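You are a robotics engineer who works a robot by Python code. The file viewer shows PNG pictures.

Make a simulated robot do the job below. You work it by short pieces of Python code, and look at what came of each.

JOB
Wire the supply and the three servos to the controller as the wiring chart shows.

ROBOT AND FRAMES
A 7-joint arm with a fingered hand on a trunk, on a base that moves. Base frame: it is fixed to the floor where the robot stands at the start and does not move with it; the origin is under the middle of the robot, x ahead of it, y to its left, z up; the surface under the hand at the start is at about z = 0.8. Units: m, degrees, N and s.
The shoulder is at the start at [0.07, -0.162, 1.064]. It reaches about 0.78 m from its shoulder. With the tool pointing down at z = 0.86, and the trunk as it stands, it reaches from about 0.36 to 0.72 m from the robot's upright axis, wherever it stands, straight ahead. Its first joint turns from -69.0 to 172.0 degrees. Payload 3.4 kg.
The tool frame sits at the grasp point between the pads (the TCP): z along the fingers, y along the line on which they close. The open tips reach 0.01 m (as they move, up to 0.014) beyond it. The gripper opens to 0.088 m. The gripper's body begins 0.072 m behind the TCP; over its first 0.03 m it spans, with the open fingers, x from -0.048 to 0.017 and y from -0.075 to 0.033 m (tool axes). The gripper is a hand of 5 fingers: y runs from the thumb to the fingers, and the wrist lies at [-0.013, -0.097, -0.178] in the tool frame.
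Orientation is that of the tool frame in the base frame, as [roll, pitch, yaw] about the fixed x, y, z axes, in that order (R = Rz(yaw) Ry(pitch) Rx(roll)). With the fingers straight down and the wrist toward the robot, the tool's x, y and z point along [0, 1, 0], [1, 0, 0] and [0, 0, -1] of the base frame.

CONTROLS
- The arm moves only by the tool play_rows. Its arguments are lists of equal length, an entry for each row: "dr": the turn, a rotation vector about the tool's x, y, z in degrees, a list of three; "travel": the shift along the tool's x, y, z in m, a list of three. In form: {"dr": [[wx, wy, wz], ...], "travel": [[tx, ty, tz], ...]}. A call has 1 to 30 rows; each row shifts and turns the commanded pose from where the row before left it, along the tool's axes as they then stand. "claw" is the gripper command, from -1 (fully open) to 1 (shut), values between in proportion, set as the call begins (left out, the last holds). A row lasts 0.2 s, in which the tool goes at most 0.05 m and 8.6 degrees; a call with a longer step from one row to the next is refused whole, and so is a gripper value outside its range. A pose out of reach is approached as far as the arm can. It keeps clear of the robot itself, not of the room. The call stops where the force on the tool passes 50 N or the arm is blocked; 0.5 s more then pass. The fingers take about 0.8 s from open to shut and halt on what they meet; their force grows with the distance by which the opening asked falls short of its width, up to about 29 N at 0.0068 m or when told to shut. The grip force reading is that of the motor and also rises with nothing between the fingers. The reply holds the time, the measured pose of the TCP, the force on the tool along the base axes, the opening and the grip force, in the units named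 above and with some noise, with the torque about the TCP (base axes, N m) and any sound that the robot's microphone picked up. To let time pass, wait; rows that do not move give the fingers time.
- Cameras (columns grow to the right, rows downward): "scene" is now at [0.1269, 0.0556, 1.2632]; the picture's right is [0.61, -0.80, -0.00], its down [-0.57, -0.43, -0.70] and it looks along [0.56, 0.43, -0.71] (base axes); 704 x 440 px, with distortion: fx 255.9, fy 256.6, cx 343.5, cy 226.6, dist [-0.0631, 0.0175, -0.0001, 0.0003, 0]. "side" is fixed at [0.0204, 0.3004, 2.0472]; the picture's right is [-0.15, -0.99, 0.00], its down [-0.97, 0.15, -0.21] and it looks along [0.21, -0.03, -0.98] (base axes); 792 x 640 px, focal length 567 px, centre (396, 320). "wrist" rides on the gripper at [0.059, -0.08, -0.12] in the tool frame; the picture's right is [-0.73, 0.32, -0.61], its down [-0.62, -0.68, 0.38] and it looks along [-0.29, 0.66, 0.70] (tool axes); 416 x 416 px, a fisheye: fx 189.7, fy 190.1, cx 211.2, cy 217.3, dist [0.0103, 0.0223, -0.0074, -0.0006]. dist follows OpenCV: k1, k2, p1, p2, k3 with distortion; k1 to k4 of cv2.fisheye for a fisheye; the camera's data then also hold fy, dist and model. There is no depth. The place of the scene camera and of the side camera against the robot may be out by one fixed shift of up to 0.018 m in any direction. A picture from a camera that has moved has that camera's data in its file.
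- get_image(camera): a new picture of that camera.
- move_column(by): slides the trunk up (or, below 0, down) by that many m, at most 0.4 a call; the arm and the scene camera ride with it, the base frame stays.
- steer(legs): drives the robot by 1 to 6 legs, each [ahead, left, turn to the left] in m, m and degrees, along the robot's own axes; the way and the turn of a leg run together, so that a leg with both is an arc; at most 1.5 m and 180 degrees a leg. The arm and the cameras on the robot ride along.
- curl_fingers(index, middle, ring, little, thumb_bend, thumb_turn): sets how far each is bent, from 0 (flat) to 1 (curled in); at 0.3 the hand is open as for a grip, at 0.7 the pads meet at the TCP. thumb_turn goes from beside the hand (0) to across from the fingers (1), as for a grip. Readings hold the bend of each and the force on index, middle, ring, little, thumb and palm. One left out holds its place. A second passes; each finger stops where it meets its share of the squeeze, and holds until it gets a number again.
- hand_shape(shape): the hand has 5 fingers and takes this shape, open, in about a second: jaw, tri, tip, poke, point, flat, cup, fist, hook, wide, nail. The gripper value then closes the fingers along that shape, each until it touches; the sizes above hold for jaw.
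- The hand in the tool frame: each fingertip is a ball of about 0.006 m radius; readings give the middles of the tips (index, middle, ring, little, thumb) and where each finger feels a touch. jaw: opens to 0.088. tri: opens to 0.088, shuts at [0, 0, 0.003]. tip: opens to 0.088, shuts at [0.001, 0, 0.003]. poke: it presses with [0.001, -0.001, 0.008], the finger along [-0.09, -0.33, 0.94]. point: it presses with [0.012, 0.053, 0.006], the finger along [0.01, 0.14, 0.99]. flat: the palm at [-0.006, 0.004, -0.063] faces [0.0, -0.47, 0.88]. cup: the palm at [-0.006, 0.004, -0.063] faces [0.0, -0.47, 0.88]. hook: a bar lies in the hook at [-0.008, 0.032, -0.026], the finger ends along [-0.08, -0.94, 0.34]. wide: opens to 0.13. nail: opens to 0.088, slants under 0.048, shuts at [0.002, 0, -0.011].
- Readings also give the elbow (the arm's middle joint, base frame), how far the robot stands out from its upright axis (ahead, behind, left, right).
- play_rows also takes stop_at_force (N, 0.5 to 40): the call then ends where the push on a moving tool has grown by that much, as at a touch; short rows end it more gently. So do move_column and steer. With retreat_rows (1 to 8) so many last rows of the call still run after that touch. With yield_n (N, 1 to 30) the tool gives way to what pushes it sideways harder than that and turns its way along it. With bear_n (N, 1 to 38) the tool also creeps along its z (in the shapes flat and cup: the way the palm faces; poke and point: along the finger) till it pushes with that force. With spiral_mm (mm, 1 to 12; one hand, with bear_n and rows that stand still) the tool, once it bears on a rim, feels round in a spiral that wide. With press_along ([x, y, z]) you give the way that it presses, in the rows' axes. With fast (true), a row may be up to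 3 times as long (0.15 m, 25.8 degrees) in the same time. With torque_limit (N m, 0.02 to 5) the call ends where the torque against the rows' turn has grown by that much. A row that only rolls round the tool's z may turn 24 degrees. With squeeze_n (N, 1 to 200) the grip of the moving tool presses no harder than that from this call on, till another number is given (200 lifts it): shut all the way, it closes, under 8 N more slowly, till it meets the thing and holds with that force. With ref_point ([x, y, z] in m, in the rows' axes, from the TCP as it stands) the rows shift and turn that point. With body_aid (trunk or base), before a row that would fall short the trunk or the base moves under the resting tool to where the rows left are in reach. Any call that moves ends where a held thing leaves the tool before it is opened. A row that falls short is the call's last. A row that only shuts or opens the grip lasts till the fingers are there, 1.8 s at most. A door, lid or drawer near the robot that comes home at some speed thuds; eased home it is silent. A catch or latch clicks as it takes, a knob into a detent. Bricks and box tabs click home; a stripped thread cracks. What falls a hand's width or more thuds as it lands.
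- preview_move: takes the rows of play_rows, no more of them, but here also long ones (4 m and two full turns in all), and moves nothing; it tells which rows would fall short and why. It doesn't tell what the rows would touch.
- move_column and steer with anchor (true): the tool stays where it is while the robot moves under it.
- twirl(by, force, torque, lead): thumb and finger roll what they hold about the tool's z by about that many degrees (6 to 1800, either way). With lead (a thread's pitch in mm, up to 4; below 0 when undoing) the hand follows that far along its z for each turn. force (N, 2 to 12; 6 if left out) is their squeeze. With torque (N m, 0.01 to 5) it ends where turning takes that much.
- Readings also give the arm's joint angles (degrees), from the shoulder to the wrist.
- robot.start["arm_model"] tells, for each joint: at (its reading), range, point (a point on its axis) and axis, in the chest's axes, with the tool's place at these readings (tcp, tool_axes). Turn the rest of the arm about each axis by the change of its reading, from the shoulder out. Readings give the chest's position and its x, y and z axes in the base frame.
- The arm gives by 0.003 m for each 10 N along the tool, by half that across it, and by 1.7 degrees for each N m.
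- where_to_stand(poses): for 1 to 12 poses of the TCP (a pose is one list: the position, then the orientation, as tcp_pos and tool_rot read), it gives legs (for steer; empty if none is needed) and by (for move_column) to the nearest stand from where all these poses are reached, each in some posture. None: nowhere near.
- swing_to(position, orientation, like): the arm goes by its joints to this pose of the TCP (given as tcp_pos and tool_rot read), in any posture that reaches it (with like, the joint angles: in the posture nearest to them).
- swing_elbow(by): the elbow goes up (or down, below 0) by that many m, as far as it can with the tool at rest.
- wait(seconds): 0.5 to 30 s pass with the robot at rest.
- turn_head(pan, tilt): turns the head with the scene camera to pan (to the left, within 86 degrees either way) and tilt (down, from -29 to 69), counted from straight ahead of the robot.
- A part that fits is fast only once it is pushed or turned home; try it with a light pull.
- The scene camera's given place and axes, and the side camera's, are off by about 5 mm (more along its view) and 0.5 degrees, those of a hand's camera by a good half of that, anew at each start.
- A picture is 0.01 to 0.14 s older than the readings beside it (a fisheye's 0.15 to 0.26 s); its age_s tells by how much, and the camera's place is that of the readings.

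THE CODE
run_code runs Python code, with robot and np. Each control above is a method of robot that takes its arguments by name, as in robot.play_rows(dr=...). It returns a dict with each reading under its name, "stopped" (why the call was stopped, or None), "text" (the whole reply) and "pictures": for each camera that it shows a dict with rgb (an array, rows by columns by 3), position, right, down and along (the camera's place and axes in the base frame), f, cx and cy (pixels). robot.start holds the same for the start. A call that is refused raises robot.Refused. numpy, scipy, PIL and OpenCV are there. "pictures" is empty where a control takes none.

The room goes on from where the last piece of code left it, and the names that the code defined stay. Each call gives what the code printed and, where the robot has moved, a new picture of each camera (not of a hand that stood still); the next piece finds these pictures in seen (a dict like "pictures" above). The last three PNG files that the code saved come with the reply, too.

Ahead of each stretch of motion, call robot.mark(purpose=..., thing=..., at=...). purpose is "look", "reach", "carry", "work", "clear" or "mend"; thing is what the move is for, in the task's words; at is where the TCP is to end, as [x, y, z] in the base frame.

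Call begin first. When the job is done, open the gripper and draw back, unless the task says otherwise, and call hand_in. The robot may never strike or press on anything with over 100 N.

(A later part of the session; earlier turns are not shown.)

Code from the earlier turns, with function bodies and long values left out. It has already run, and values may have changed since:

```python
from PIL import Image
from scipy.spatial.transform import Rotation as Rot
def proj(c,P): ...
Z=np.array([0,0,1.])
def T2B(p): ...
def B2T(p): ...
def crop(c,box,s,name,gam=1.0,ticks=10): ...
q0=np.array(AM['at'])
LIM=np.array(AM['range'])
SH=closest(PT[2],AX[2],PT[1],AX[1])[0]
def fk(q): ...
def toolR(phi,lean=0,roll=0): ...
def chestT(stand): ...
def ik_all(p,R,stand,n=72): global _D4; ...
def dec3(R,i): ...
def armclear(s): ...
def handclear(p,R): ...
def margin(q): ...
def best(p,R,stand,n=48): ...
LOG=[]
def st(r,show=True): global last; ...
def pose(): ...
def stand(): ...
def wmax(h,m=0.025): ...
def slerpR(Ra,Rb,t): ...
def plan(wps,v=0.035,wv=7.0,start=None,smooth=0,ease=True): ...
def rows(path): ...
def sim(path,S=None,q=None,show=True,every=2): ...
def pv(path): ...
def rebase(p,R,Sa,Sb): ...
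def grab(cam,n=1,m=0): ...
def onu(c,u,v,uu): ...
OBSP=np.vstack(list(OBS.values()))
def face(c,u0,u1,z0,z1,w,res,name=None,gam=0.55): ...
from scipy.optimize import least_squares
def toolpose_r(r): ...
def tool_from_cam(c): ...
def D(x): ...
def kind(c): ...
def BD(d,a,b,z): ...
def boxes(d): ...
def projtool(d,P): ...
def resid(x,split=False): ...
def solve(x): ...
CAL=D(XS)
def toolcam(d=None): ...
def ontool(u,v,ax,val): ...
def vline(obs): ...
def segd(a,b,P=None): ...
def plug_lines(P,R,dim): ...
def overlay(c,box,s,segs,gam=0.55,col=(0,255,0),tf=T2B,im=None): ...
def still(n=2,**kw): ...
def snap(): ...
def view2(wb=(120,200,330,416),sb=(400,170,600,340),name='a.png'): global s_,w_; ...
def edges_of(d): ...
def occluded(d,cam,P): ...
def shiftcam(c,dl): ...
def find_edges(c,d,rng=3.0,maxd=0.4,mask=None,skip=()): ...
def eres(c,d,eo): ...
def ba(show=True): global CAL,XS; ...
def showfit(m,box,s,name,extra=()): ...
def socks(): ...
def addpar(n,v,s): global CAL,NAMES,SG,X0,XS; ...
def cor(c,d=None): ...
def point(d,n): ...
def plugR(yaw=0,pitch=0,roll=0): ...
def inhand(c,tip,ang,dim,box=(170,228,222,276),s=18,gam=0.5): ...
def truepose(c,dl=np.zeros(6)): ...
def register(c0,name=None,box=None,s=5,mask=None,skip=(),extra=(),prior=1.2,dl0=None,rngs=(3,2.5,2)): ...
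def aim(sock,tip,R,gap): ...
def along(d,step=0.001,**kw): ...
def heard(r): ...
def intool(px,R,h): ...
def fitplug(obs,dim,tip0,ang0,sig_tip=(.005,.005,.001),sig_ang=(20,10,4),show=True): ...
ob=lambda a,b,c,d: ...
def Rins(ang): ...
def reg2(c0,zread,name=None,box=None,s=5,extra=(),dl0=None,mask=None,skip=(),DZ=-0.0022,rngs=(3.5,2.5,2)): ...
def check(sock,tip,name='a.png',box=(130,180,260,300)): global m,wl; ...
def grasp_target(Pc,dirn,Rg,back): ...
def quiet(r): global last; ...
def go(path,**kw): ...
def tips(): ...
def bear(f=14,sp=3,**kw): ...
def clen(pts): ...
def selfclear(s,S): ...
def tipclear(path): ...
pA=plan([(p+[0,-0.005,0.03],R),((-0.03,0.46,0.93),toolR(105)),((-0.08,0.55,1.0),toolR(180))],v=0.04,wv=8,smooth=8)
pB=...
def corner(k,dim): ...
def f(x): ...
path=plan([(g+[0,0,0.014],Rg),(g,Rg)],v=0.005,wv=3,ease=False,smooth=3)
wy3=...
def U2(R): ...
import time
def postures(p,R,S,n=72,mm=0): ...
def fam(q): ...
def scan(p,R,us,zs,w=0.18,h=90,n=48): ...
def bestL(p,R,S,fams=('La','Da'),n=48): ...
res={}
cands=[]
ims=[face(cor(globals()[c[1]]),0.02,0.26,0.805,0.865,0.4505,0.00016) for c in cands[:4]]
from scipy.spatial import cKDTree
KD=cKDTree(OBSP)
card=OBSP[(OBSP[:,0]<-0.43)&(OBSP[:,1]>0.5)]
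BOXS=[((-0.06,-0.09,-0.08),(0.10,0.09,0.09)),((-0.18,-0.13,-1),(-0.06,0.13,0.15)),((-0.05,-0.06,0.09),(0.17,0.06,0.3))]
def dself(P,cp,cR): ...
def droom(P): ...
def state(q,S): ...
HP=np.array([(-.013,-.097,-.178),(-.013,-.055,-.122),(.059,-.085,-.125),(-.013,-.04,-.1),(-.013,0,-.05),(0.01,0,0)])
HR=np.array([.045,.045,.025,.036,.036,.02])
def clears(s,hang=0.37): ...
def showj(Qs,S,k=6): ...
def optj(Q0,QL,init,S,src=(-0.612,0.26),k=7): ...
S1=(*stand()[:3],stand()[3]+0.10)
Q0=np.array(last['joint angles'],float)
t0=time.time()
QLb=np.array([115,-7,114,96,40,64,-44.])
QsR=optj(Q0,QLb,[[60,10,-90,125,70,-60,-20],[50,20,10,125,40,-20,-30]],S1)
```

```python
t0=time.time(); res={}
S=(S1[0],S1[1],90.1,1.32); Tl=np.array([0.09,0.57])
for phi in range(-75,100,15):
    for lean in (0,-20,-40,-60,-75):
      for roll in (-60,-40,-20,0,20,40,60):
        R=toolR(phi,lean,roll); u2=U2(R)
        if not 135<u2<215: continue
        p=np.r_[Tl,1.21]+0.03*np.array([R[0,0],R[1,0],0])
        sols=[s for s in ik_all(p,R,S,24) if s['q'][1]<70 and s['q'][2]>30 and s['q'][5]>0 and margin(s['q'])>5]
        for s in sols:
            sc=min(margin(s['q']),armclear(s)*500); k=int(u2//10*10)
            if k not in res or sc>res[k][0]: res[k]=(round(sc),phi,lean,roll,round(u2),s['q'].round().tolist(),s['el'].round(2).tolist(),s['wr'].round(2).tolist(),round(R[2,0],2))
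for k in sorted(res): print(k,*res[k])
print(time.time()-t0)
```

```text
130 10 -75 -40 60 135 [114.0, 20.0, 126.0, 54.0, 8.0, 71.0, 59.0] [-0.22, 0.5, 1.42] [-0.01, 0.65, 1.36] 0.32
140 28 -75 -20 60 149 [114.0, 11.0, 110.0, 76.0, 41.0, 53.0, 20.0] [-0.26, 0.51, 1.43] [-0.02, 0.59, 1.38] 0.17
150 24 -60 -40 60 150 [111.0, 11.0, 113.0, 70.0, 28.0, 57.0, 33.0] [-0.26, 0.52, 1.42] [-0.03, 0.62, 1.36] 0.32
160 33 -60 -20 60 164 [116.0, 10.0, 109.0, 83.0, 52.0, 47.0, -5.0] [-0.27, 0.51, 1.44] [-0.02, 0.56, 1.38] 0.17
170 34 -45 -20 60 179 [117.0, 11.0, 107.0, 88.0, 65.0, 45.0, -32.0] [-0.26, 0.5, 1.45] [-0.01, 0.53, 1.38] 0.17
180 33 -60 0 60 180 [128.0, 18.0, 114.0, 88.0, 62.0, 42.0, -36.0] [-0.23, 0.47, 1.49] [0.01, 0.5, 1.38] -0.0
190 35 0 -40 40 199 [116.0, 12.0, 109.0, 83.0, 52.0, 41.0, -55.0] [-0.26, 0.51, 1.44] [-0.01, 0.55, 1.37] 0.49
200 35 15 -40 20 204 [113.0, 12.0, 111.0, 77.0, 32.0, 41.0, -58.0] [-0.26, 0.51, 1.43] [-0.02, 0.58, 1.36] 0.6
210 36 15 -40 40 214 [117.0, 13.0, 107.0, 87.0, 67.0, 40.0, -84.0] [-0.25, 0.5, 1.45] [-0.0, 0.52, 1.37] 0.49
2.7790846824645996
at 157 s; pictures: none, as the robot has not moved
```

```python
t0=time.time()
QLa=np.array([117,11,107,88,-115,-45,148.])
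QsA=optj(Q0,QLa,[[27,35,-26,131,120,-43,-50],[20,-5,35,130,0,-40,40]],S1); showj(QsA,S1,5); print(time.time()-t0)
QLb=np.array([116,10,109,83,52,47,-5.])
QsB=optj(Q0,QLb,[QsR[1],QsR[2]],S1); showj(QsB,S1,5); print(time.time()-t0)
```

```text
cost 0.90
[  40.   -5. -113.   95.   82.  -56.  -60.] p [-0.66  0.21  1.  ] el [-0.4   0.42  1.21] xz 0.09 U2 149 room 0.129 self 0.080 lead 0.154 0.106
[ 39.   0. -95. 104.  85. -59. -41.] p [-0.7   0.24  1.09] el [-0.38  0.43  1.2 ] xz 0.24 U2 120 room 0.106 self 0.091 lead 0.124 0.105
[ 37.   5. -78. 113.  87. -62. -21.] p [-0.71  0.29  1.18] el [-0.35  0.43  1.2 ] xz 0.41 U2  98 room 0.108 self 0.099 lead 0.124 0.103
[ 36.  10. -60. 121.  90. -64.  -2.] p [-0.68  0.35  1.26] el [-0.32  0.43  1.21] xz 0.57 U2  80 room 0.130 self 0.101 lead 0.150 0.101
[ 35.  15. -43. 130.  93. -67.  17.] p [-0.64  0.39  1.33] el [-0.29  0.43  1.21] xz 0.69 U2  65 room 0.132 self 0.108 lead 0.147 0.100

[ 41.  10. -28. 130.  78. -67.  30.] p [-0.64  0.49  1.42] el [-0.31  0.46  1.23] xz 0.61 U2  39 room 0.168 self 0.102 lead 0.106 0.098
[ 48.   5. -13. 130.  64. -67.  42.] p [-0.59  0.56  1.53] el [-0.33  0.48  1.26] xz 0.63 U2  12 room 0.124 self 0.110 lead 0.098 0.094
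[ 54.   0.   2. 130.  49. -67.  55.] p [-0.5   0.61  1.63] el [-0.35  0.5   1.29] xz 0.71 U2 347 room 0.094 self 0.120 lead 0.104 0.088
[ 60.  -4.  17. 130.  34. -67.  68.] p [-0.38  0.62  1.7 ] el [-0.37  0.52  1.32] xz 0.76 U2 326 room 0.088 self 0.122 lead 0.090 0.076
[ 67.  -9.  31. 130.  20. -67.  80.] p [-0.25  0.62  1.72] el [-0.39  0.53  1.35] xz 0.69 U2 308 room 0.095 self 0.125 lead 0.091 0.066

[ 77.  -5.  47. 122.  -7. -63.  94.] p [-0.06  0.62  1.68] el [-0.36  0.54  1.4 ] xz 0.52 U2 275 room 0.108 self 0.139 lead 0.096 0.077
[ 87.  -1.  62. 113. -34. -58. 107.] p [0.07 0.57 1.58] el [-0.33  0.55  1.44] xz 0.32 U2 241 room 0.137 self 0.131 lead 0.137 0.090
[ 97.   3.  77. 105. -61. -54. 121.] p [0.12 0.53 1.47] el [-0.31  0.54  1.49] xz 0.19 U2 210 room 0.142 self 0.126 lead 0.174 0.098
[107.   7.  92.  96. -88. -49. 134.] p [0.12 0.52 1.38] el [-0.29  0.53  1.54] xz 0.17 U2 187 room 0.156 self 0.125 lead 0.184 0.103
[ 117.   11.  107.   88. -115.  -45.  148.] p [0.1  0.54 1.34] el [-0.27  0.51  1.58] xz 0.18 U2 179 room 0.157 self 0.127 lead 0.162 0.106

10.090214252471924
cost 0.61
[  37.   -2. -109.   95.   89.  -56.  -72.] p [-0.67  0.19  1.01] el [-0.39  0.41  1.2 ] xz -0.00 U2 143 room 0.115 self 0.069 lead 0.144 0.104
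[ 33.   4. -89. 104.  98. -57. -65.] p [-0.71  0.24  1.12] el [-0.36  0.41  1.19] xz 0.06 U2 109 room 0.102 self 0.095 lead 0.113 0.101
[ 29.  11. -68. 113. 107. -59. -57.] p [-0.69  0.32  1.21] el [-0.32  0.39  1.18] xz 0.12 U2  83 room 0.092 self 0.107 lead 0.132 0.097
[ 25.  18. -47. 121. 116. -61. -50.] p [-0.64  0.38  1.3 ] el [-0.28  0.38  1.18] xz 0.15 U2  63 room 0.091 self 0.112 lead 0.144 0.094
[ 21.  25. -26. 130. 125. -63. -43.] p [-0.56  0.41  1.36] el [-0.23  0.36  1.19] xz 0.13 U2  51 room 0.107 self 0.117 lead 0.149 0.092

[ 25.  18. -10. 127. 120. -56. -39.] p [-0.53  0.5   1.44] el [-0.26  0.39  1.19] xz 0.00 U2  22 room 0.106 self 0.127 lead 0.109 0.089
[ 29.  11.   5. 124. 114. -50. -35.] p [-0.47  0.57  1.52] el [-0.29  0.41  1.2 ] xz -0.02 U2 348 room 0.115 self 0.119 lead 0.102 0.077
[ 34.   4.  21. 121. 109. -44. -32.] p [-0.36  0.61  1.58] el [-0.32  0.43  1.21] xz 0.09 U2 316 room 0.104 self 0.111 lead 0.099 0.056
[ 38.  -2.  37. 118. 104. -38. -28.] p [-0.24  0.62  1.59] el [-0.35  0.45  1.22] xz 0.29 U2 289 room 0.098 self 0.104 lead 0.088 0.039
[ 43.  -9.  53. 114.  98. -31. -25.] p [-0.13  0.62  1.55] el [-0.38  0.46  1.23] xz 0.52 U2 269 room 0.105 self 0.097 lead 0.093 0.044

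[ 57.  -5.  64. 108.  89. -16. -21.] p [0.01 0.58 1.55] el [-0.35  0.5   1.29] xz 0.62 U2 242 room 0.140 self 0.119 lead 0.133 0.061
[ 72.  -1.  76. 102.  80.   0. -17.] p [0.11 0.53 1.51] el [-0.33  0.53  1.36] xz 0.65 U2 219 room 0.150 self 0.141 lead 0.185 0.084
[ 87.   2.  87.  96.  70.  16. -13.] p [0.15 0.5  1.44] el [-0.31  0.54  1.43] xz 0.57 U2 198 room 0.139 self 0.144 lead 0.167 0.094
[101.   6.  98.  89.  61.  31.  -9.] p [0.14 0.5  1.37] el [-0.29  0.53  1.5 ] xz 0.40 U2 180 room 0.144 self 0.131 lead 0.178 0.101
[116.  10. 109.  83.  52.  47.  -5.] p [0.09 0.55 1.34] el [-0.27  0.51  1.57] xz 0.17 U2 165 room 0.128 self 0.125 lead 0.157 0.106

23.06525230407715
at 157 s; pictures: none, as the robot has not moved
```

```python
MID=LIM.mean(1); HALF=(LIM[:,1]-LIM[:,0])/2
def simq(path,S,q,grad=None,wt0=None):
    cp,cR=chestT(S); q=np.array(q,float); out=[]; wt0=np.ones(7) if wt0 is None else wt0
    for k,(p,R) in enumerate(path[1:]):
        pc=cR.T@(p-cp); Rc_=cR.T@R
        for it in range(30):
            f=fk(q); e=np.r_[pc-f['p'],0.2*Rot.from_matrix(Rc_@f['R'].T).as_rotvec()]
            if np.linalg.norm(e)<2e-4 and it>0: break
            J=np.vstack([np.cross(f['ax'],f['p']-f['pt']).T,0.2*f['ax'].T]); wt=wt0.copy()
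            if it==0 and grad is not None:
                nv=np.linalg.svd(J)[2][-1]; q=np.clip(q+nv*np.clip(-nv@grad(q),-8,8),LIM[:,0],LIM[:,1]); continue
            for _ in range(3):
                dq=np.degrees(wt*(J.T@np.linalg.solve((J*wt)@J.T+1e-5*np.eye(6),e*min(1,0.02/max(1e-9,np.linalg.norm(e))))))
                bad=((q+dq<LIM[:,0])|(q+dq>LIM[:,1]))&(wt>0.01)
                if not bad.any(): break
                wt[bad]=1e-4
            q=np.clip(q+dq,LIM[:,0],LIM[:,1])
        out.append((q.copy(),np.linalg.norm(e)))
    return out
cases=[(pA,(-0.445,0.179,90.146,1.346),[42.2,67.9,-108.7,101,27.2,-72.3,160.4],[54.9,91.6,-94.4,118.8,27.7,-30.8,65.5]),
       (pB,(-0.508,0.166,90.146,1.347),[54.9,91.6,-94.4,118.9,27.7,-30.8,65.6],[40.4,-7.4,-124.4,90.7,75.0,-60.1,-76.0]),
       (path,(-0.509,0.167,90.146,1.348),[40.4,-7.4,-124.4,90.7,75.0,-60.1,-76.0],[31.4,-2.9,-116.6,86.0,68.7,-66.8,-83.9])]
def lim_grad(k,m): return lambda q:k*(np.maximum(0,m-(LIM[:,1]-q))-np.maximum(0,m-(q-LIM[:,0])))
models={'none':None}
for k in (0.01,0.03,0.06): models['mid%.2f'%k]=(lambda q,k=k:k*(q-MID)); models['rest%.2f'%k]=(lambda q,k=k:k*(q-q0))
for m_ in (15,25,35): 
    for k in (0.3,1): models['lim%d_%.1f'%(m_,k)]=lim_grad(k,m_)
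for nm,g in models.items():
    print('%-10s'%nm,*[(simq(P,S,qa,g)[-1][0]-qb)[[0,2,5]].round() for P,S,qa,qb in cases])
print()
prev=None
for L in LOG[8:]:
    q=np.round(L['joint angles'],0)
    if prev is None or abs(q-prev).max()>3: print(L['clock'],q,B2T(L['tcp_pos']).round(3),round(L['chest position'][2],3)); prev=q
```

```text
none       [ 5. -5.  1.] [ 16. -21.  26.] [ 6. -9.  9.]
mid0.01    [-3.  2.  1.] [ 11. -14.  16.] [ 5. -7.  7.]
rest0.01   [ 3. -3.  1.] [ 14. -18.  22.] [ 6. -8.  8.]
mid0.03    [-15.  15.   2.] [-0.  0. -0.] [ 2. -4.  4.]
rest0.03   [-1.  1.  1.] [ 7. -8. 10.] [ 4. -6.  6.]
mid0.06    [-29.  28.   2.] [ -8.  10. -10.] [-1.  1. -1.]
rest0.06   [-5.  5.  1.] [ 1. -0.  1.] [ 2. -4.  4.]
lim15_0.3  [ 6. -6.  1.] [ 16. -21.  25.] [ 6. -9.  9.]
lim15_1.0  [ 7. -6.  1.] [ 11. -14.  17.] [ 6. -9.  9.]
lim25_0.3  [ 5. -5.  1.] [ 13. -16.  19.] [ 5. -8.  7.]
lim25_1.0  [ 5. -5.  1.] [ 3. -4.  5.] [ 5. -7.  7.]
lim35_0.3  [ 4. -4.  1.] [ 7. -9. 10.] [ 4. -6.  6.]
lim35_1.0  [ 3. -3.  1.] [-0.  1. -0.] [ 3. -5.  4.]

23.0 [  62.   45. -110.   46.   88.  -73.  153.] [0.446 0.603 0.825] 1.305
24.7 [  60.   40. -110.   38.   89.  -74.  151.] [0.444 0.6   0.813] 1.305
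29.6 [  86.   84. -118.  119.   31.  -74.  155.] [0.429 0.586 0.999] 1.306
31.6 [  90.   84. -121.  120.   32.  -74.  155.] [0.427 0.586 1.129] 1.432
42.3 [  91.  109. -126.  140.   21.  -76.  149.] [-0.023  0.463  1.149] 1.438
48.4 [  74.   91. -134.  114.   26.  -62.  152.] [0.026 0.404 0.92 ] 1.347
50.9 [  47.   75. -118.   91.   26.  -51.  157.] [0.052 0.416 0.834] 1.348
58.3 [  48.   74. -116.   90.   30.  -52.  153.] [0.052 0.428 0.838] 1.348
65.8 [  46.   69. -118.  102.   26.  -70.  159.] [-0.015  0.394  0.833] 1.347
68.1 [  43.   65. -117.   97.   26.  -67.  160.] [-0.02   0.398  0.81 ] 1.347
75.1 [  45.   69. -115.  103.   29.  -72.  159.] [-0.025  0.399  0.838] 1.347
77.7 [  46.   68. -115.  102.   27.  -71.  153.] [-0.025  0.42   0.837] 1.347
94.8 [  45.   68. -111.  101.   30.  -72.  150.] [-0.022  0.424  0.838] 1.347
99.7 [  42.   70. -111.  103.   26.  -72.  153.] [-0.024  0.401  0.836] 1.347
105.4 [  43.   68. -108.  100.   32.  -74.  153.] [-0.024  0.423  0.839] 1.347
111.7 [  56.   71. -126.  119.   25.  -81.  172.] [-0.066  0.403  0.883] 1.348
113.2 [  42.   68. -115.  100.   18.  -68.  164.] [-0.022  0.418  0.825] 1.349
120.0 [  42.   70. -114.  104.   21.  -71.  167.] [-0.024  0.405  0.837] 1.347
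136.4 [  42.   68. -109.  101.   28.  -72.  160.] [-0.025  0.43   0.837] 1.348
141.6 [ 55.  92. -94. 119.  28. -31.  66.] [-0.081  0.55   0.999] 1.346
152.0 [  40.   -7. -124.   91.   75.  -60.  -76.] [-0.611  0.211  0.834] 1.348
154.0 [  31.   -3. -117.   86.   69.  -67.  -84.] [-0.605  0.208  0.81 ] 1.347
154.9 [  42.   -9. -130.   86.   79.  -54.  -79.] [-0.604  0.209  0.81 ] 1.347
at 157 s; pictures: none, as the robot has not moved
```

```python
pk3=point(CAL,'k3')+[0,-0.031,0.004]
for zS in (1.28,1.33,1.37):
    S=(S1[0],S1[1],90.1,zS); print(zS)
    out=[s for s in ik_all(pk3,toolR(90.5),S,18) if margin(s['q'])>0 and s['q'][5]<0]
    for s in out: print('  ',s['q'].round(),'el',s['el'].round(2),'m %.0f arm %.3f'%(margin(s['q']),armclear(s)))
def show3(path,S,q,every=3,mods=('none','rest0.04','mid0.03')):
    ends=[]
    for nm in mods:
        g=None if nm=='none' else (lambda q:0.04*(q-q0)) if nm[0]=='r' else (lambda q:0.03*(q-MID))
        o=simq(path,S,q,g); cl=np.array([clears(state(x[0],S))[:4] for x in o]); mg=[margin(x[0]) for x in o]
        print(nm,'min room %.3f self %.3f lead %.3f %.3f'%tuple(cl.min(0)),'at',cl.argmin(0),'margin %.0f at %d'%(min(mg),np.argmin(mg)),'err %.3f'%max(x[1] for x in o),'end',o[-1][0].round(),state(o[-1][0],S)['el'].round(2))
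        if every and nm==mods[1 if len(mods)>1 else 0]:
            for k in range(0,len(o),every): print('    ',k,path[k+1][0].round(2),o[k][0].round(),state(o[k][0],S)['el'].round(2),cl[k].round(3))
        ends.append(o[-1][0])
    return ends
p,R=rebase(*pose(),stand(),S1)
W=[((-0.64,0.24,1.03),toolR(335,0,-10)),((-0.65,0.27,1.17),toolR(300,0,-25)),((-0.63,0.36,1.30),toolR(265,0,-35)),((-0.53,0.50,1.41),toolR(230,0,-45)),((-0.33,0.55,1.41),toolR(215,0,-35)),((-0.15,0.57,1.33),toolR(235,0,10)),((-0.07,0.57,1.24),toolR(270,0,40))]
pC=plan(W,v=0.03,wv=6,smooth=14,start=(p,R)); print(len(pC)); e=show3(pC,S1,Q0)
```

```text
1.28
   [-16.  54.  16.  62.  23. -56.  73.] el [-0.1   0.21  1.1 ] m 25 arm 0.022
   [-10.  45.  30.  62.  13. -59.  60.] el [-0.12  0.22  1.07] m 22 arm 0.012
   [ -3.  38.  42.  62.   2. -61.  48.] el [-0.15  0.25  1.05] m 20 arm 0.004
   [  6.  31.  55.  62.  -8. -60.  35.] el [-0.17  0.28  1.03] m 21 arm -0.000
   [ 15.  27.  68.  62. -18. -58.  22.] el [-0.19  0.32  1.03] m 23 arm 0.001
   [ 25.  24.  82.  62. -28. -53.  10.] el [-0.2   0.36  1.04] m 28 arm 0.009
   [ 36.  24.  95.  62. -37. -47.  -2.] el [-0.2   0.39  1.06] m 34 arm 0.031
   [ 46.  26. 108.  62. -45. -40. -14.] el [-0.19  0.42  1.09] m 39 arm 0.031
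   [ 56.  30. 121.  62. -51. -32. -27.] el [-0.18  0.44  1.12] m 26 arm 0.031
   [ 65.  36. 134.  62. -55. -23. -41.] el [-0.15  0.44  1.16] m 13 arm 0.031
   [ 72.  43. 147.  62. -51. -14. -63.] el [-0.13  0.43  1.19] m 0 arm 0.031
   [  62.   78. -131.   62.   53.  -28.  123.] el [-0.05  0.3   1.23] m 16 arm 0.023
   [ 12.  80. -64.  62.  48. -36. 110.] el [-0.05  0.27  1.2 ] m 45 arm 0.022
   [-14.  72. -21.  62.  40. -44.  97.] el [-0.06  0.24  1.17] m 37 arm 0.022
   [-18.  63.   1.  62.  32. -51.  85.] el [-0.07  0.22  1.14] m 30 arm 0.023
1.33
   [ -5.  51.   8.  47.  20. -46.  72.] el [-0.11  0.25  1.14] m 35 arm 0.028
   [ -2.  44.  24.  47.   9. -48.  61.] el [-0.13  0.25  1.11] m 33 arm 0.029
   [  3.  37.  40.  47.  -1. -48.  49.] el [-0.15  0.27  1.1 ] m 33 arm 0.027
   [  9.  32.  54.  47. -12. -47.  38.] el [-0.16  0.29  1.09] m 34 arm 0.028
   [ 17.  29.  69.  47. -22. -45.  27.] el [-0.18  0.32  1.09] m 36 arm 0.031
   [ 25.  27.  84.  47. -32. -41.  15.] el [-0.18  0.35  1.09] m 40 arm 0.031
   [ 33.  28.  99.  47. -41. -36.   5.] el [-0.18  0.37  1.11] m 45 arm 0.031
   [ 41.  30. 114.  47. -50. -30.  -6.] el [-0.18  0.39  1.13] m 33 arm 0.031
   [ 48.  33. 129.  47. -59. -23. -17.] el [-0.16  0.41  1.15] m 18 arm 0.031
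   [ 54.  39. 144.  47. -65. -15. -30.] el [-0.14  0.41  1.18] m 3 arm 0.031
   [  52.   66. -139.   47.   64.  -17.  128.] el [-0.08  0.34  1.23] m 8 arm 0.028
   [  36.   70. -105.   47.   57.  -24.  116.] el [-0.07  0.31  1.22] m 42 arm 0.026
   [ 15.  69. -67.  47.  49. -31. 105.] el [-0.07  0.28  1.2 ] m 45 arm 0.025
   [  1.  64. -35.  47.  39. -37.  94.] el [-0.08  0.26  1.18] m 44 arm 0.025
   [ -5.  58. -11.  47.  30. -42.  83.] el [-0.09  0.25  1.16] m 39 arm 0.026
1.37
   [ 11.  47.  -2.  22.  19. -31.  67.] el [-0.12  0.3   1.17] m 20 arm 0.030
   [ 11.  44.  17.  22.   6. -32.  59.] el [-0.13  0.31  1.16] m 20 arm 0.030
   [ 14.  41.  36.  22.  -7. -32.  52.] el [-0.14  0.31  1.16] m 20 arm 0.031
   [ 17.  38.  53.  22. -20. -31.  44.] el [-0.14  0.32  1.16] m 20 arm 0.031
   [ 20.  37.  71.  22. -34. -29.  37.] el [-0.14  0.33  1.16] m 20 arm 0.031
   [ 25.  36.  88.  22. -47. -27.  31.] el [-0.15  0.33  1.16] m 20 arm 0.031
   [ 29.  36. 105.  22. -62. -23.  25.] el [-0.15  0.34  1.16] m 20 arm 0.031
   [ 33.  38. 123.  22. -78. -20.  21.] el [-0.14  0.35  1.17] m 20 arm 0.031
   [ 36.  40. 140.  22. -97. -16.  21.] el [-0.14  0.35  1.18] m 7 arm 0.031
   [  36.   53. -141.   22.  121.  -12.   86.] el [-0.12  0.34  1.2 ] m 6 arm 0.030
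   [  32.   55. -117.   22.   96.  -16.   91.] el [-0.11  0.33  1.2 ] m 20 arm 0.030
   [ 26.  56. -93.  22.  77. -20.  90.] el [-0.11  0.32  1.19] m 20 arm 0.030
   [ 20.  55. -68.  22.  61. -24.  86.] el [-0.11  0.31  1.19] m 20 arm 0.030
   [ 15.  53. -44.  22.  47. -27.  81.] el [-0.11  0.31  1.18] m 20 arm 0.030
   [ 12.  50. -22.  22.  33. -29.  74.] el [-0.12  0.3   1.18] m 20 arm 0.030
49
none min room 0.107 self 0.061 lead 0.045 0.099 at [47 16 24 24] margin 0 at 13 err 0.081 end [ 125.   75. -135.   97.   95.  -79.  -72.] [-0.06  0.33  1.49]
rest0.04 min room 0.107 self 0.060 lead 0.045 0.099 at [47 16 24 24] margin 0 at 13 err 0.081 end [ 120.   76. -129.   97.   93.  -81.  -71.] [-0.06  0.33  1.48]
     0 [-0.61  0.21  0.92] [  42.   -7. -127.   89.   79.  -54.  -78.] [-0.41  0.43  1.21] [0.124 0.071 0.207 0.107]
     3 [-0.63  0.23  0.99] [  45.    1. -115.  103.   78.  -54.  -63.] [-0.37  0.44  1.22] [0.14  0.096 0.188 0.107]
     6 [-0.64  0.25  1.06] [  45.    9. -105.  116.   74.  -52.  -46.] [-0.33  0.45  1.22] [0.151 0.11  0.178 0.105]
     9 [-0.65  0.26  1.13] [ 42.  17. -96. 130.  64. -50. -28.] [-0.29  0.44  1.22] [0.149 0.102 0.18  0.104]
     12 [-0.65  0.29  1.19] [ 38.  22. -86. 143.  52. -52.  -8.] [-0.26  0.42  1.21] [0.141 0.068 0.189 0.103]
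     15 [-0.64  0.33  1.25] [ 44.  26. -78. 144.  48. -47.   9.] [-0.24  0.44  1.24] [0.181 0.061 0.134 0.102]
     18 [-0.62  0.38  1.31] [ 56.  34. -73. 144.  45. -43.  30.] [-0.2   0.47  1.3 ] [0.197 0.08  0.087 0.101]
     21 [-0.57  0.44  1.36] [ 73.  49. -74. 144.  43. -35.  48.] [-0.14  0.45  1.39] [0.18  0.122 0.054 0.1  ]
     24 [-0.52  0.5   1.41] [ 96.  62. -85. 144.  39. -32.  66.] [-0.09  0.4   1.47] [0.142 0.103 0.045 0.099]
     27 [-0.44  0.52  1.41] [ 122.   81. -109.  144.   60.  -24.   47.] [-0.05  0.31  1.48] [0.144 0.126 0.057 0.1  ]
     30 [-0.35  0.54  1.41] [ 139.   96. -121.  144.   81.  -35.   23.] [-0.04  0.24  1.43] [0.159 0.156 0.122 0.101]
     33 [-0.28  0.56  1.39] [ 132.   98. -112.  132.  103.  -50.   -5.] [-0.04  0.23  1.43] [0.151 0.211 0.152 0.104]
     36 [-0.21  0.56  1.36] [ 125.   92. -107.  116.  112.  -66.  -25.] [-0.04  0.26  1.45] [0.132 0.23  0.148 0.107]
     39 [-0.15  0.57  1.33] [ 116.   85. -104.  101.  111.  -80.  -40.] [-0.05  0.29  1.47] [0.116 0.228 0.138 0.108]
     42 [-0.12  0.57  1.29] [ 130.   79. -127.   97.  108.  -81.  -55.] [-0.05  0.31  1.49] [0.114 0.225 0.134 0.109]
     45 [-0.09  0.57  1.26] [ 125.   77. -130.   97.   99.  -81.  -67.] [-0.06  0.32  1.49] [0.11  0.223 0.132 0.109]
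mid0.03 min room 0.107 self 0.060 lead 0.045 0.099 at [47 16 24 24] margin 0 at 13 err 0.081 end [ 120.   76. -129.   97.   93.  -81.  -71.] [-0.06  0.33  1.48]
at 157 s; pictures: none, as the robot has not moved
```

```python
from scipy.interpolate import CubicSpline
def jac(q):
    f=fk(q); return np.vstack([np.cross(f['ax'],f['p']-f['pt']).T,0.2*f['ax'].T])
def optc(Q0,init,S,endres,N=24,src=(-0.612,0.26),pointres=None,nfev=40,mm=20):
    K=len(init); ts=np.linspace(0,1,K+1); tt=np.linspace(0,1,N+1)
    def traj(x): return CubicSpline(ts,np.vstack([Q0,x.reshape(-1,7)]),bc_type='natural')(tt)
    def f(x):
        Q=traj(x); r=[]; P=[]
        for a,q in zip(Q[:-1],Q[1:]):
            s=state(q,S); room,slf,lr,la,e=clears(s); P.append(e)
            nv=np.linalg.svd(jac((a+q)/2))[2][-1]
            r+=list((q-a)/70)+[abs(nv@(q-a))/8]+list(np.maximum(0,mm-np.minimum(q-LIM[:,0],LIM[:,1]-q))/15)
            r+=[max(0,0.06-room)*30,max(0,0.06-slf)*30,max(0,0.04-la)*20,max(0,-s['R'][2,0]-0.35)*2]+pointres(s,e,lr)
        P=np.array(P); r+=list(np.diff(P,2,axis=0).ravel()*8)+list(np.diff(P,axis=0).ravel()*2)
        return np.r_[r,endres(s,e,q)]
    s=least_squares(f,np.ravel(init),x_scale=20,max_nfev=nfev); print('cost %.2f'%s.cost)
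    return CubicSpline(ts,np.vstack([Q0,s.x.reshape(-1,7)]),bc_type='natural')
wrap=lambda a:(a+180)%360-180
def pres(s,e,lr):
    air=np.clip((e[2]-1.17)/0.06,0,1); off=np.hypot(e[0]+0.612,e[1]-0.26); far=e[0]>-0.25
    return [max(0,(0.07 if far else 0.10)-lr)*15,0 if far else (1-air)*max(0,off-0.07)*8,max(0,1.235-e[2])*15 if e[0]>-0.5 else 0]
eres_=lambda s,e,q:list((e-[-0.085,0.595,1.24])*40)+[wrap(U2(s['R'])-135)/12]
t0=time.time()
sp=optc(Q0,[[45,15,-95,120,70,-55,-30],[50,35,-70,125,70,-55,20],[80,80,-85,120,90,-40,0],[90,90,-100,105,110,-55,-70]],S1,eres_,pointres=pres,nfev=25)
for t in np.linspace(0,1,17):
    q=sp(t); s=state(q,S1); c=clears(s); print(q.round(),'e',c[4].round(2),'el',s['el'].round(2),'xz %.2f U2 %3.0f'%(s['R'][2,0],U2(s['R'])),'room %.3f self %.3f lead %.3f %.3f'%c[:4])
print(time.time()-t0)
```

```text
cost 1.58
[  41.   -9. -130.   86.   79.  -54.  -80.] e [-0.64  0.21  0.91] el [-0.42  0.42  1.21] xz 0.00 U2 183 room 0.125 self 0.066 lead 0.209 0.107
[  48.   -3. -126.   97.   82.  -51.  -86.] e [-0.64  0.24  0.95] el [-0.39  0.45  1.23] xz -0.15 U2 182 room 0.138 self 0.094 lead 0.207 0.107
[  55.    3. -121.  106.   86.  -48.  -91.] e [-0.64  0.27  1.01] el [-0.36  0.48  1.26] xz -0.29 U2 181 room 0.136 self 0.110 lead 0.207 0.106
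[  62.    9. -117.  114.   92.  -47.  -94.] e [-0.64  0.3   1.06] el [-0.33  0.5   1.29] xz -0.36 U2 178 room 0.149 self 0.126 lead 0.213 0.105
[  69.   14. -114.  121.  101.  -48.  -94.] e [-0.62  0.32  1.11] el [-0.3   0.52  1.33] xz -0.35 U2 169 room 0.165 self 0.142 lead 0.200 0.105
[  75.   18. -111.  124.  114.  -50.  -89.] e [-0.6   0.33  1.15] el [-0.28  0.52  1.36] xz -0.21 U2 155 room 0.157 self 0.136 lead 0.188 0.104
[  81.   23. -109.  126.  128.  -54.  -81.] e [-0.57  0.34  1.19] el [-0.26  0.53  1.39] xz 0.01 U2 141 room 0.156 self 0.120 lead 0.170 0.104
[  87.   29. -108.  125.  139.  -58.  -73.] e [-0.55  0.37  1.22] el [-0.23  0.52  1.42] xz 0.23 U2 130 room 0.162 self 0.112 lead 0.142 0.104
[  93.   37. -109.  123.  144.  -61.  -67.] e [-0.51  0.41  1.24] el [-0.19  0.5   1.45] xz 0.34 U2 121 room 0.149 self 0.137 lead 0.108 0.105
[ 100.   48. -112.  120.  139.  -62.  -64.] e [-0.46  0.48  1.24] el [-0.14  0.46  1.48] xz 0.29 U2 113 room 0.122 self 0.189 lead 0.053 0.106
[ 106.   62. -115.  117.  128.  -62.  -64.] e [-0.37  0.55  1.24] el [-0.09  0.4   1.48] xz 0.11 U2 107 room 0.115 self 0.210 lead 0.050 0.108
[ 111.   75. -119.  114.  115.  -62.  -67.] e [-0.27  0.59  1.24] el [-0.06  0.34  1.47] xz -0.10 U2 104 room 0.128 self 0.221 lead 0.118 0.108
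[ 115.   85. -122.  111.  104.  -61.  -71.] e [-0.17  0.61  1.24] el [-0.05  0.29  1.46] xz -0.26 U2 106 room 0.127 self 0.228 lead 0.130 0.107
[ 117.   92. -123.  109.   97.  -61.  -77.] e [-0.12  0.6   1.23] el [-0.04  0.26  1.44] xz -0.35 U2 111 room 0.135 self 0.230 lead 0.134 0.107
[ 118.   95. -123.  108.   94.  -61.  -84.] e [-0.09  0.6   1.23] el [-0.04  0.24  1.43] xz -0.39 U2 118 room 0.142 self 0.224 lead 0.140 0.107
[ 117.   97. -122.  107.   95.  -62.  -91.] e [-0.08  0.6   1.23] el [-0.04  0.23  1.43] xz -0.41 U2 126 room 0.147 self 0.222 lead 0.141 0.106
[ 117.   97. -121.  106.   96.  -63.  -99.] e [-0.08  0.6   1.24] el [-0.04  0.23  1.43] xz -0.42 U2 135 room 0.148 self 0.222 lead 0.141 0.106
14.793564081192017
at 157 s; pictures: none, as the robot has not moved
```

```python
def pres(s,e,lr):
    air=np.clip((e[2]-1.19)/0.06,0,1); off=np.hypot(e[0]+0.612,e[1]-0.26); far=e[0]>-0.25
    zmin=1.38-0.15*np.clip((e[0]+0.3)/0.2,0,1)**2-1.2*max(0,-0.52-e[0])-1.2*max(0,0.42-e[1])-3*max(0,0.33-e[1])
    return [max(0,(0.07 if far else 0.11)-lr)*15,0 if far else (1-air)*max(0,off-0.06)*10,max(0,zmin-e[2])*12]
t0=time.time()
sp=optc(Q0,[[65,10,-110,120,92,-48,-85],[95,30,-100,125,130,-58,-65],[120,70,-110,118,125,-62,-60],[117,97,-121,106,96,-63,-99]],S1,eres_,pointres=pres,nfev=30)
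for t in np.linspace(0,1,17):
    q=sp(t); s=state(q,S1); c=clears(s); print(q.round(),'e',c[4].round(2),'el',s['el'].round(2),'xz %.2f U2 %3.0f'%(s['R'][2,0],U2(s['R'])),'room %.3f self %.3f lead %.3f %.3f'%c[:4])
print(time.time()-t0)
```

```text
cost 0.39
[  41.   -9. -130.   86.   79.  -54.  -80.] e [-0.64  0.21  0.91] el [-0.42  0.42  1.21] xz 0.00 U2 183 room 0.125 self 0.066 lead 0.209 0.107
[  45.   -2. -122.   96.   91.  -55.  -76.] e [-0.63  0.21  0.97] el [-0.39  0.44  1.22] xz 0.07 U2 161 room 0.136 self 0.078 lead 0.216 0.106
[  49.    5. -114.  106.  102.  -56.  -73.] e [-0.63  0.23  1.04] el [-0.35  0.46  1.24] xz 0.13 U2 144 room 0.139 self 0.094 lead 0.219 0.104
[  54.   12. -106.  113.  113.  -57.  -70.] e [-0.63  0.26  1.11] el [-0.31  0.48  1.26] xz 0.16 U2 132 room 0.164 self 0.121 lead 0.224 0.103
[ 59.  19. -97. 119. 121. -58. -68.] e [-0.62  0.3   1.17] el [-0.28  0.49  1.29] xz 0.15 U2 123 room 0.190 self 0.124 lead 0.221 0.102
[ 64.  25. -89. 123. 129. -59. -66.] e [-0.61  0.35  1.23] el [-0.25  0.5   1.32] xz 0.10 U2 117 room 0.182 self 0.098 lead 0.172 0.102
[ 70.  31. -81. 124. 134. -60. -65.] e [-0.6   0.39  1.28] el [-0.22  0.5   1.35] xz 0.02 U2 112 room 0.167 self 0.107 lead 0.155 0.102
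[ 75.  38. -74. 124. 138. -61. -64.] e [-0.58  0.44  1.34] el [-0.18  0.49  1.39] xz -0.06 U2 106 room 0.146 self 0.127 lead 0.141 0.102
[ 79.  46. -68. 124. 142. -61. -62.] e [-0.54  0.48  1.38] el [-0.15  0.47  1.41] xz -0.13 U2  98 room 0.138 self 0.142 lead 0.128 0.102
[ 82.  57. -64. 124. 144. -61. -59.] e [-0.49  0.51  1.41] el [-0.1   0.42  1.43] xz -0.15 U2  88 room 0.144 self 0.143 lead 0.118 0.102
[ 83.  69. -62. 124. 144. -61. -56.] e [-0.43  0.53  1.43] el [-0.07  0.37  1.45] xz -0.15 U2  76 room 0.162 self 0.154 lead 0.108 0.102
[ 83.  80. -61. 124. 143. -61. -54.] e [-0.37  0.54  1.43] el [-0.05  0.31  1.45] xz -0.15 U2  66 room 0.183 self 0.181 lead 0.107 0.103
[ 82.  89. -62. 123. 138. -61. -55.] e [-0.31  0.56  1.41] el [-0.04  0.27  1.46] xz -0.18 U2  61 room 0.178 self 0.221 lead 0.135 0.104
[ 80.  94. -64. 121. 129. -61. -58.] e [-0.25  0.57  1.38] el [-0.04  0.24  1.46] xz -0.26 U2  64 room 0.165 self 0.226 lead 0.141 0.105
[ 76.  96. -67. 119. 117. -61. -65.] e [-0.19  0.59  1.34] el [-0.04  0.23  1.46] xz -0.35 U2  78 room 0.153 self 0.223 lead 0.152 0.106
[ 72.  96. -71. 115. 103. -61. -73.] e [-0.14  0.59  1.29] el [-0.04  0.24  1.46] xz -0.40 U2 103 room 0.145 self 0.223 lead 0.143 0.106
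[ 68.  94. -75. 112.  88. -61. -82.] e [-0.09  0.59  1.24] el [-0.04  0.24  1.45] xz -0.36 U2 135 room 0.146 self 0.226 lead 0.142 0.107
19.890241146087646
at 157 s; pictures: none, as the robot has not moved
```

```python
def sp_path(sp,S,t0,t1,N,ramp=6,start=None):
    "N rows along the spline, by arc length, eased at both ends"
    tt=np.linspace(t0,t1,200); ST=[state(sp(t),S) for t in tt]
    L=np.r_[0,np.cumsum([max(np.linalg.norm(b['p']-a['p'])/0.05,np.degrees(Rot.from_matrix(a['R'].T@b['R']).magnitude())/8.6) for a,b in zip(ST[:-1],ST[1:])])]
    w=np.minimum(1,np.minimum(np.arange(N)+0.5,N-np.arange(N)-0.5)/ramp); s=np.r_[0,np.cumsum(w)]/w.sum()*L[-1]
    out=[(lambda x:(x['p'],x['R']))(state(sp(np.interp(x,L,tt)),S)) for x in s]
    if start is not None:
        dp=start[0]-out[0][0]; dR=start[1]@out[0][1].T
        out=[(p+dp*(1-a),slerpR(dR,np.eye(3),a)@R) for (p,R),a in zip(out,s/s[-1])]
    print('largest step %.2f of the limit'%np.diff(s).max()); return out
P1=sp_path(sp,S1,0,0.26,11,2); P2=sp_path(sp,S1,0.26,1,30,6)
e=show3(P1+P2[1:],S1,Q0,every=0)
robot.mark(purpose='carry',thing='yellow lead, first plug to port 3',at=T2B(pk3).tolist())
r=robot.move_column(by=0.10); st(r); tips()
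P1=sp_path(sp,S1,0,0.26,11,2,start=pose()); pv(P1+P2[1:]); print(P1[-1][0])
wy4=grab('wrist',6); wy4['st']=3
Image.fromarray(np.hstack([crop(wy3,(165,222,230,285),14,None,0.5,5),crop(wy4,(165,222,230,285),14,None,0.5,5)])).save('a.png')
```

```text
largest step 0.74 of the limit
largest step 0.74 of the limit
none min room 0.126 self 0.066 lead 0.103 0.102 at [ 0  0 25 14] margin 14 at 0 err 0.000 end [ 68.  94. -75. 112.  88. -61. -82.] [-0.04  0.24  1.45]
rest0.04 min room 0.120 self 0.066 lead 0.103 0.102 at [ 1  0 25 14] margin 7 at 20 err 0.000 end [ 42.  95. -51. 112.  89. -59. -82.] [-0.04  0.24  1.47]
mid0.03 min room 0.120 self 0.066 lead 0.103 0.102 at [ 1  0 25 14] margin 6 at 21 err 0.000 end [ 20.  99. -33. 112.  92. -54. -82.] [-0.04  0.25  1.48]
t 158.4 stop None p [-0.602   0.2089  0.91  ] phi 3.4 zdir [ 0.    -0.007 -1.   ] F [0.4 0.7 0.4] w 0.0085 gf 11.5
   q [41.9, -9.7, -130.9, 86.2, 79.9, -53.0, -79.3] el [-0.422  0.424  1.21 ] stand [-0.511  0.167 90.146  1.444]
   tips [0.0009, 0.0092, 0.0042] [0.0, -0.0124, 0.0014] touch [[0.0007, 0.0061, 0.0036], None, None, None, [0.0003, -0.01, 0.0013]] [11.5, 0.0, 0.0, 0.0, 11.6, 0.0]
largest step 0.74 of the limit
every row is in reach
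fingertips at the last pose, as now bent (base frame): [[0.297, 0.528, 1.38], [0.301, 0.504, 1.429], [0.315, 0.504, 1.436], [0.323, 0.505, 1.443], [0.306, 0.508, 1.377]]
[-0.5863  0.2922  1.1851]
at 159 s; pictures: scene, wrist, side, a.png
```

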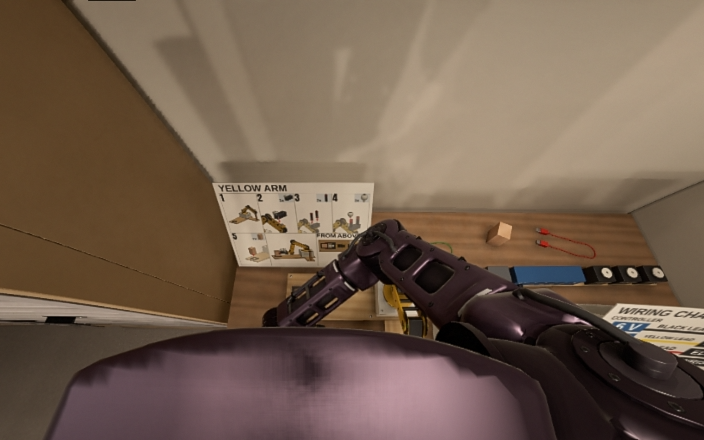

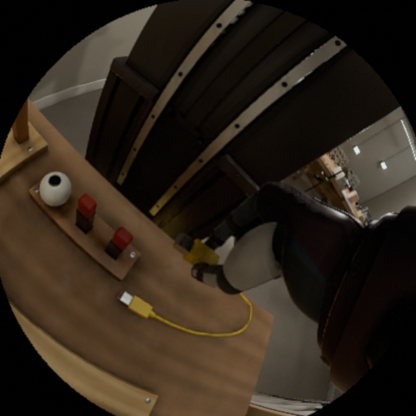

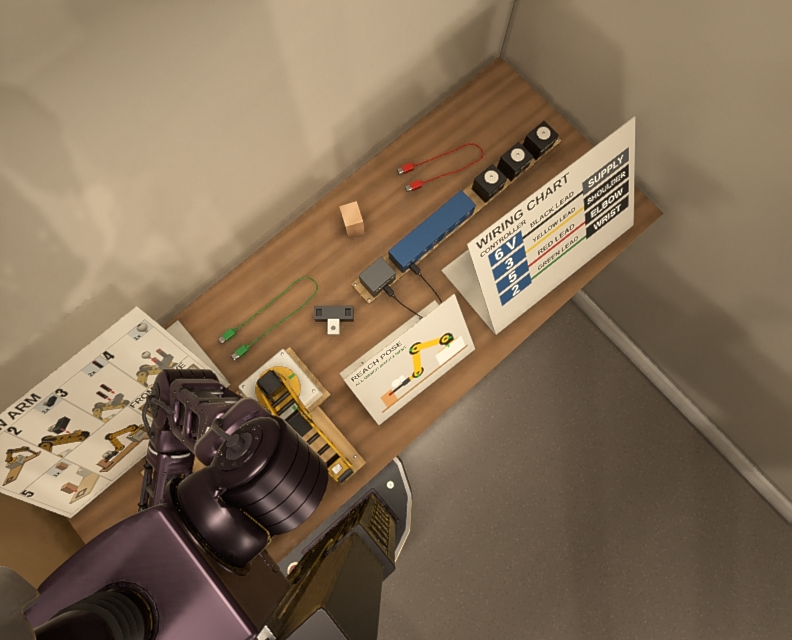

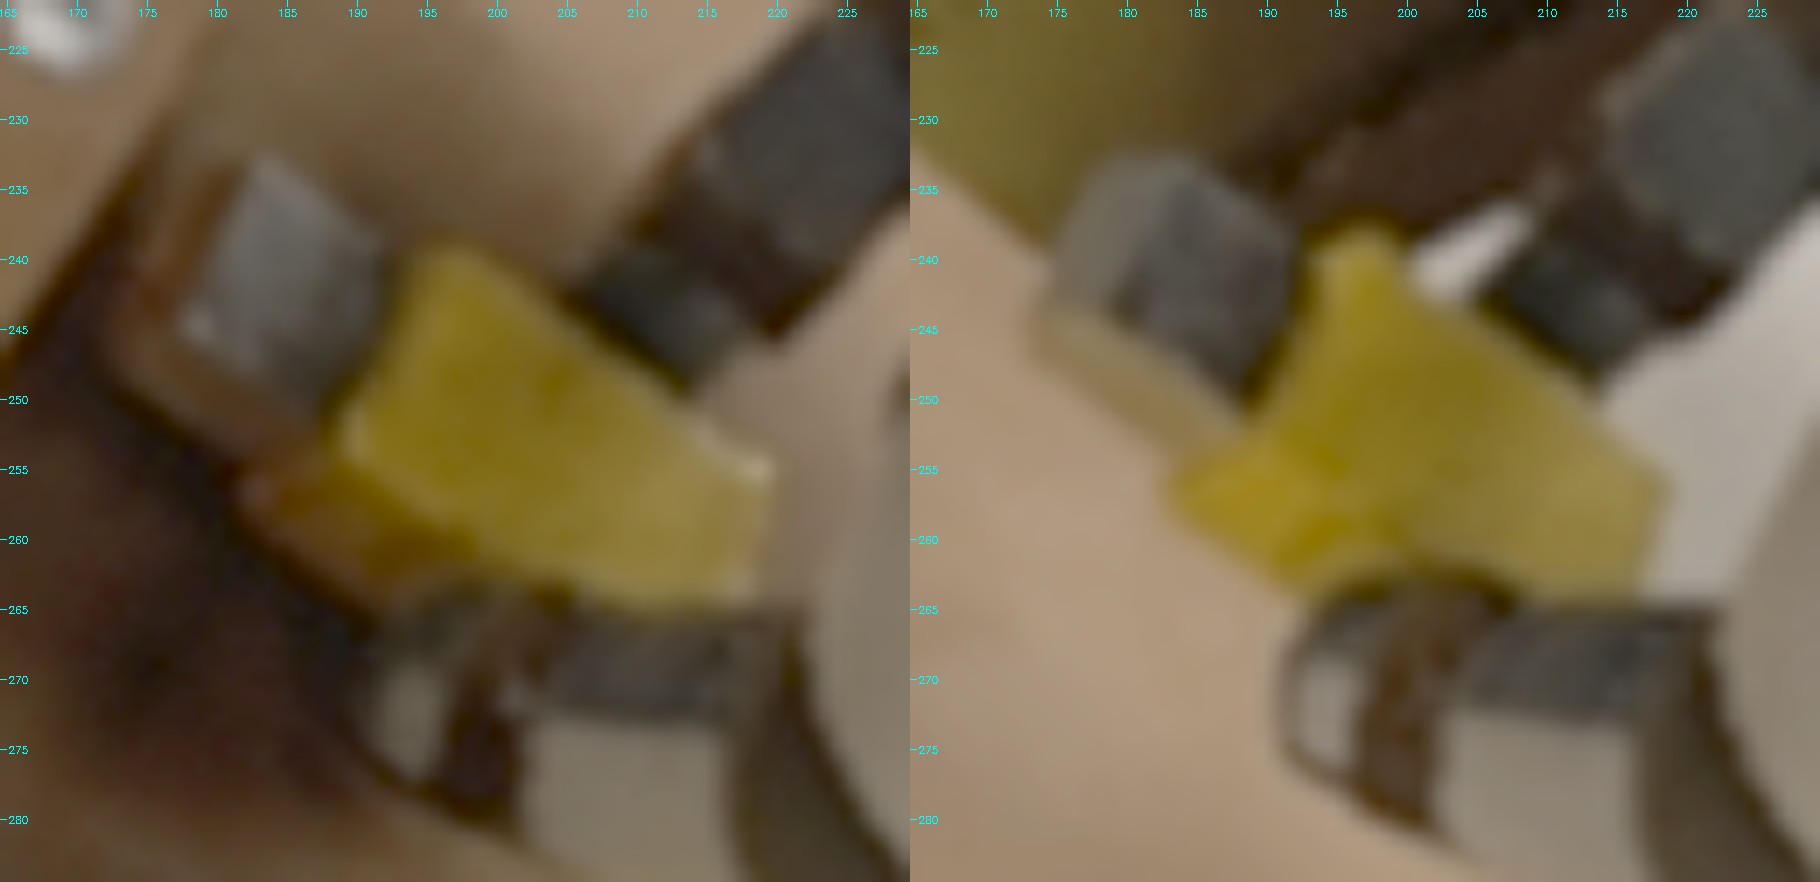

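```python
r=go(P1,claw=1,squeeze_n=24); st(r); tips()
print(sp(0.26).round())
wy5=grab('wrist',4); wy5['st']=3
Image.fromarray(np.hstack([crop(wy5,(165,222,230,285),14,None,0.5,5),crop(wy5,(0,0,416,416),882/416,None,0.7,50)[:882]])).save('a.png')
```

```text
t 163.0 stop  p [-0.5879  0.2892  1.1859] phi -25.1 zdir [-0.118 -0.536 -0.836] F [0.  0.9 0.2] w 0.0067 gf 23.4
   q [52.7, 19.0, -89.2, 120.0, 116.8, -64.5, -62.2] el [-0.275  0.475  1.262] stand [-0.509  0.167 90.146  1.446]
t 163.0 stop None p [-0.5879  0.2892  1.1859] phi -25.1 zdir [-0.118 -0.536 -0.836] F [0.  0.9 0.2] w 0.0067 gf 23.4
   q [52.7, 19.0, -89.2, 120.0, 116.8, -64.5, -62.2] el [-0.275  0.475  1.262] stand [-0.509  0.167 90.146  1.446]
   tips [0.0009, 0.0092, 0.0042] [0.001, -0.0123, 0.002] touch [[0.0006, 0.007, 0.0044], None, None, None, [0.0013, -0.0091, 0.0021]] [23.6, 0.0, 0.0, 0.0, 23.8, 0.0]
[ 60.  20. -96. 120. 123. -59. -67.]
at 163 s; pictures: scene, wrist, side, a.png
```

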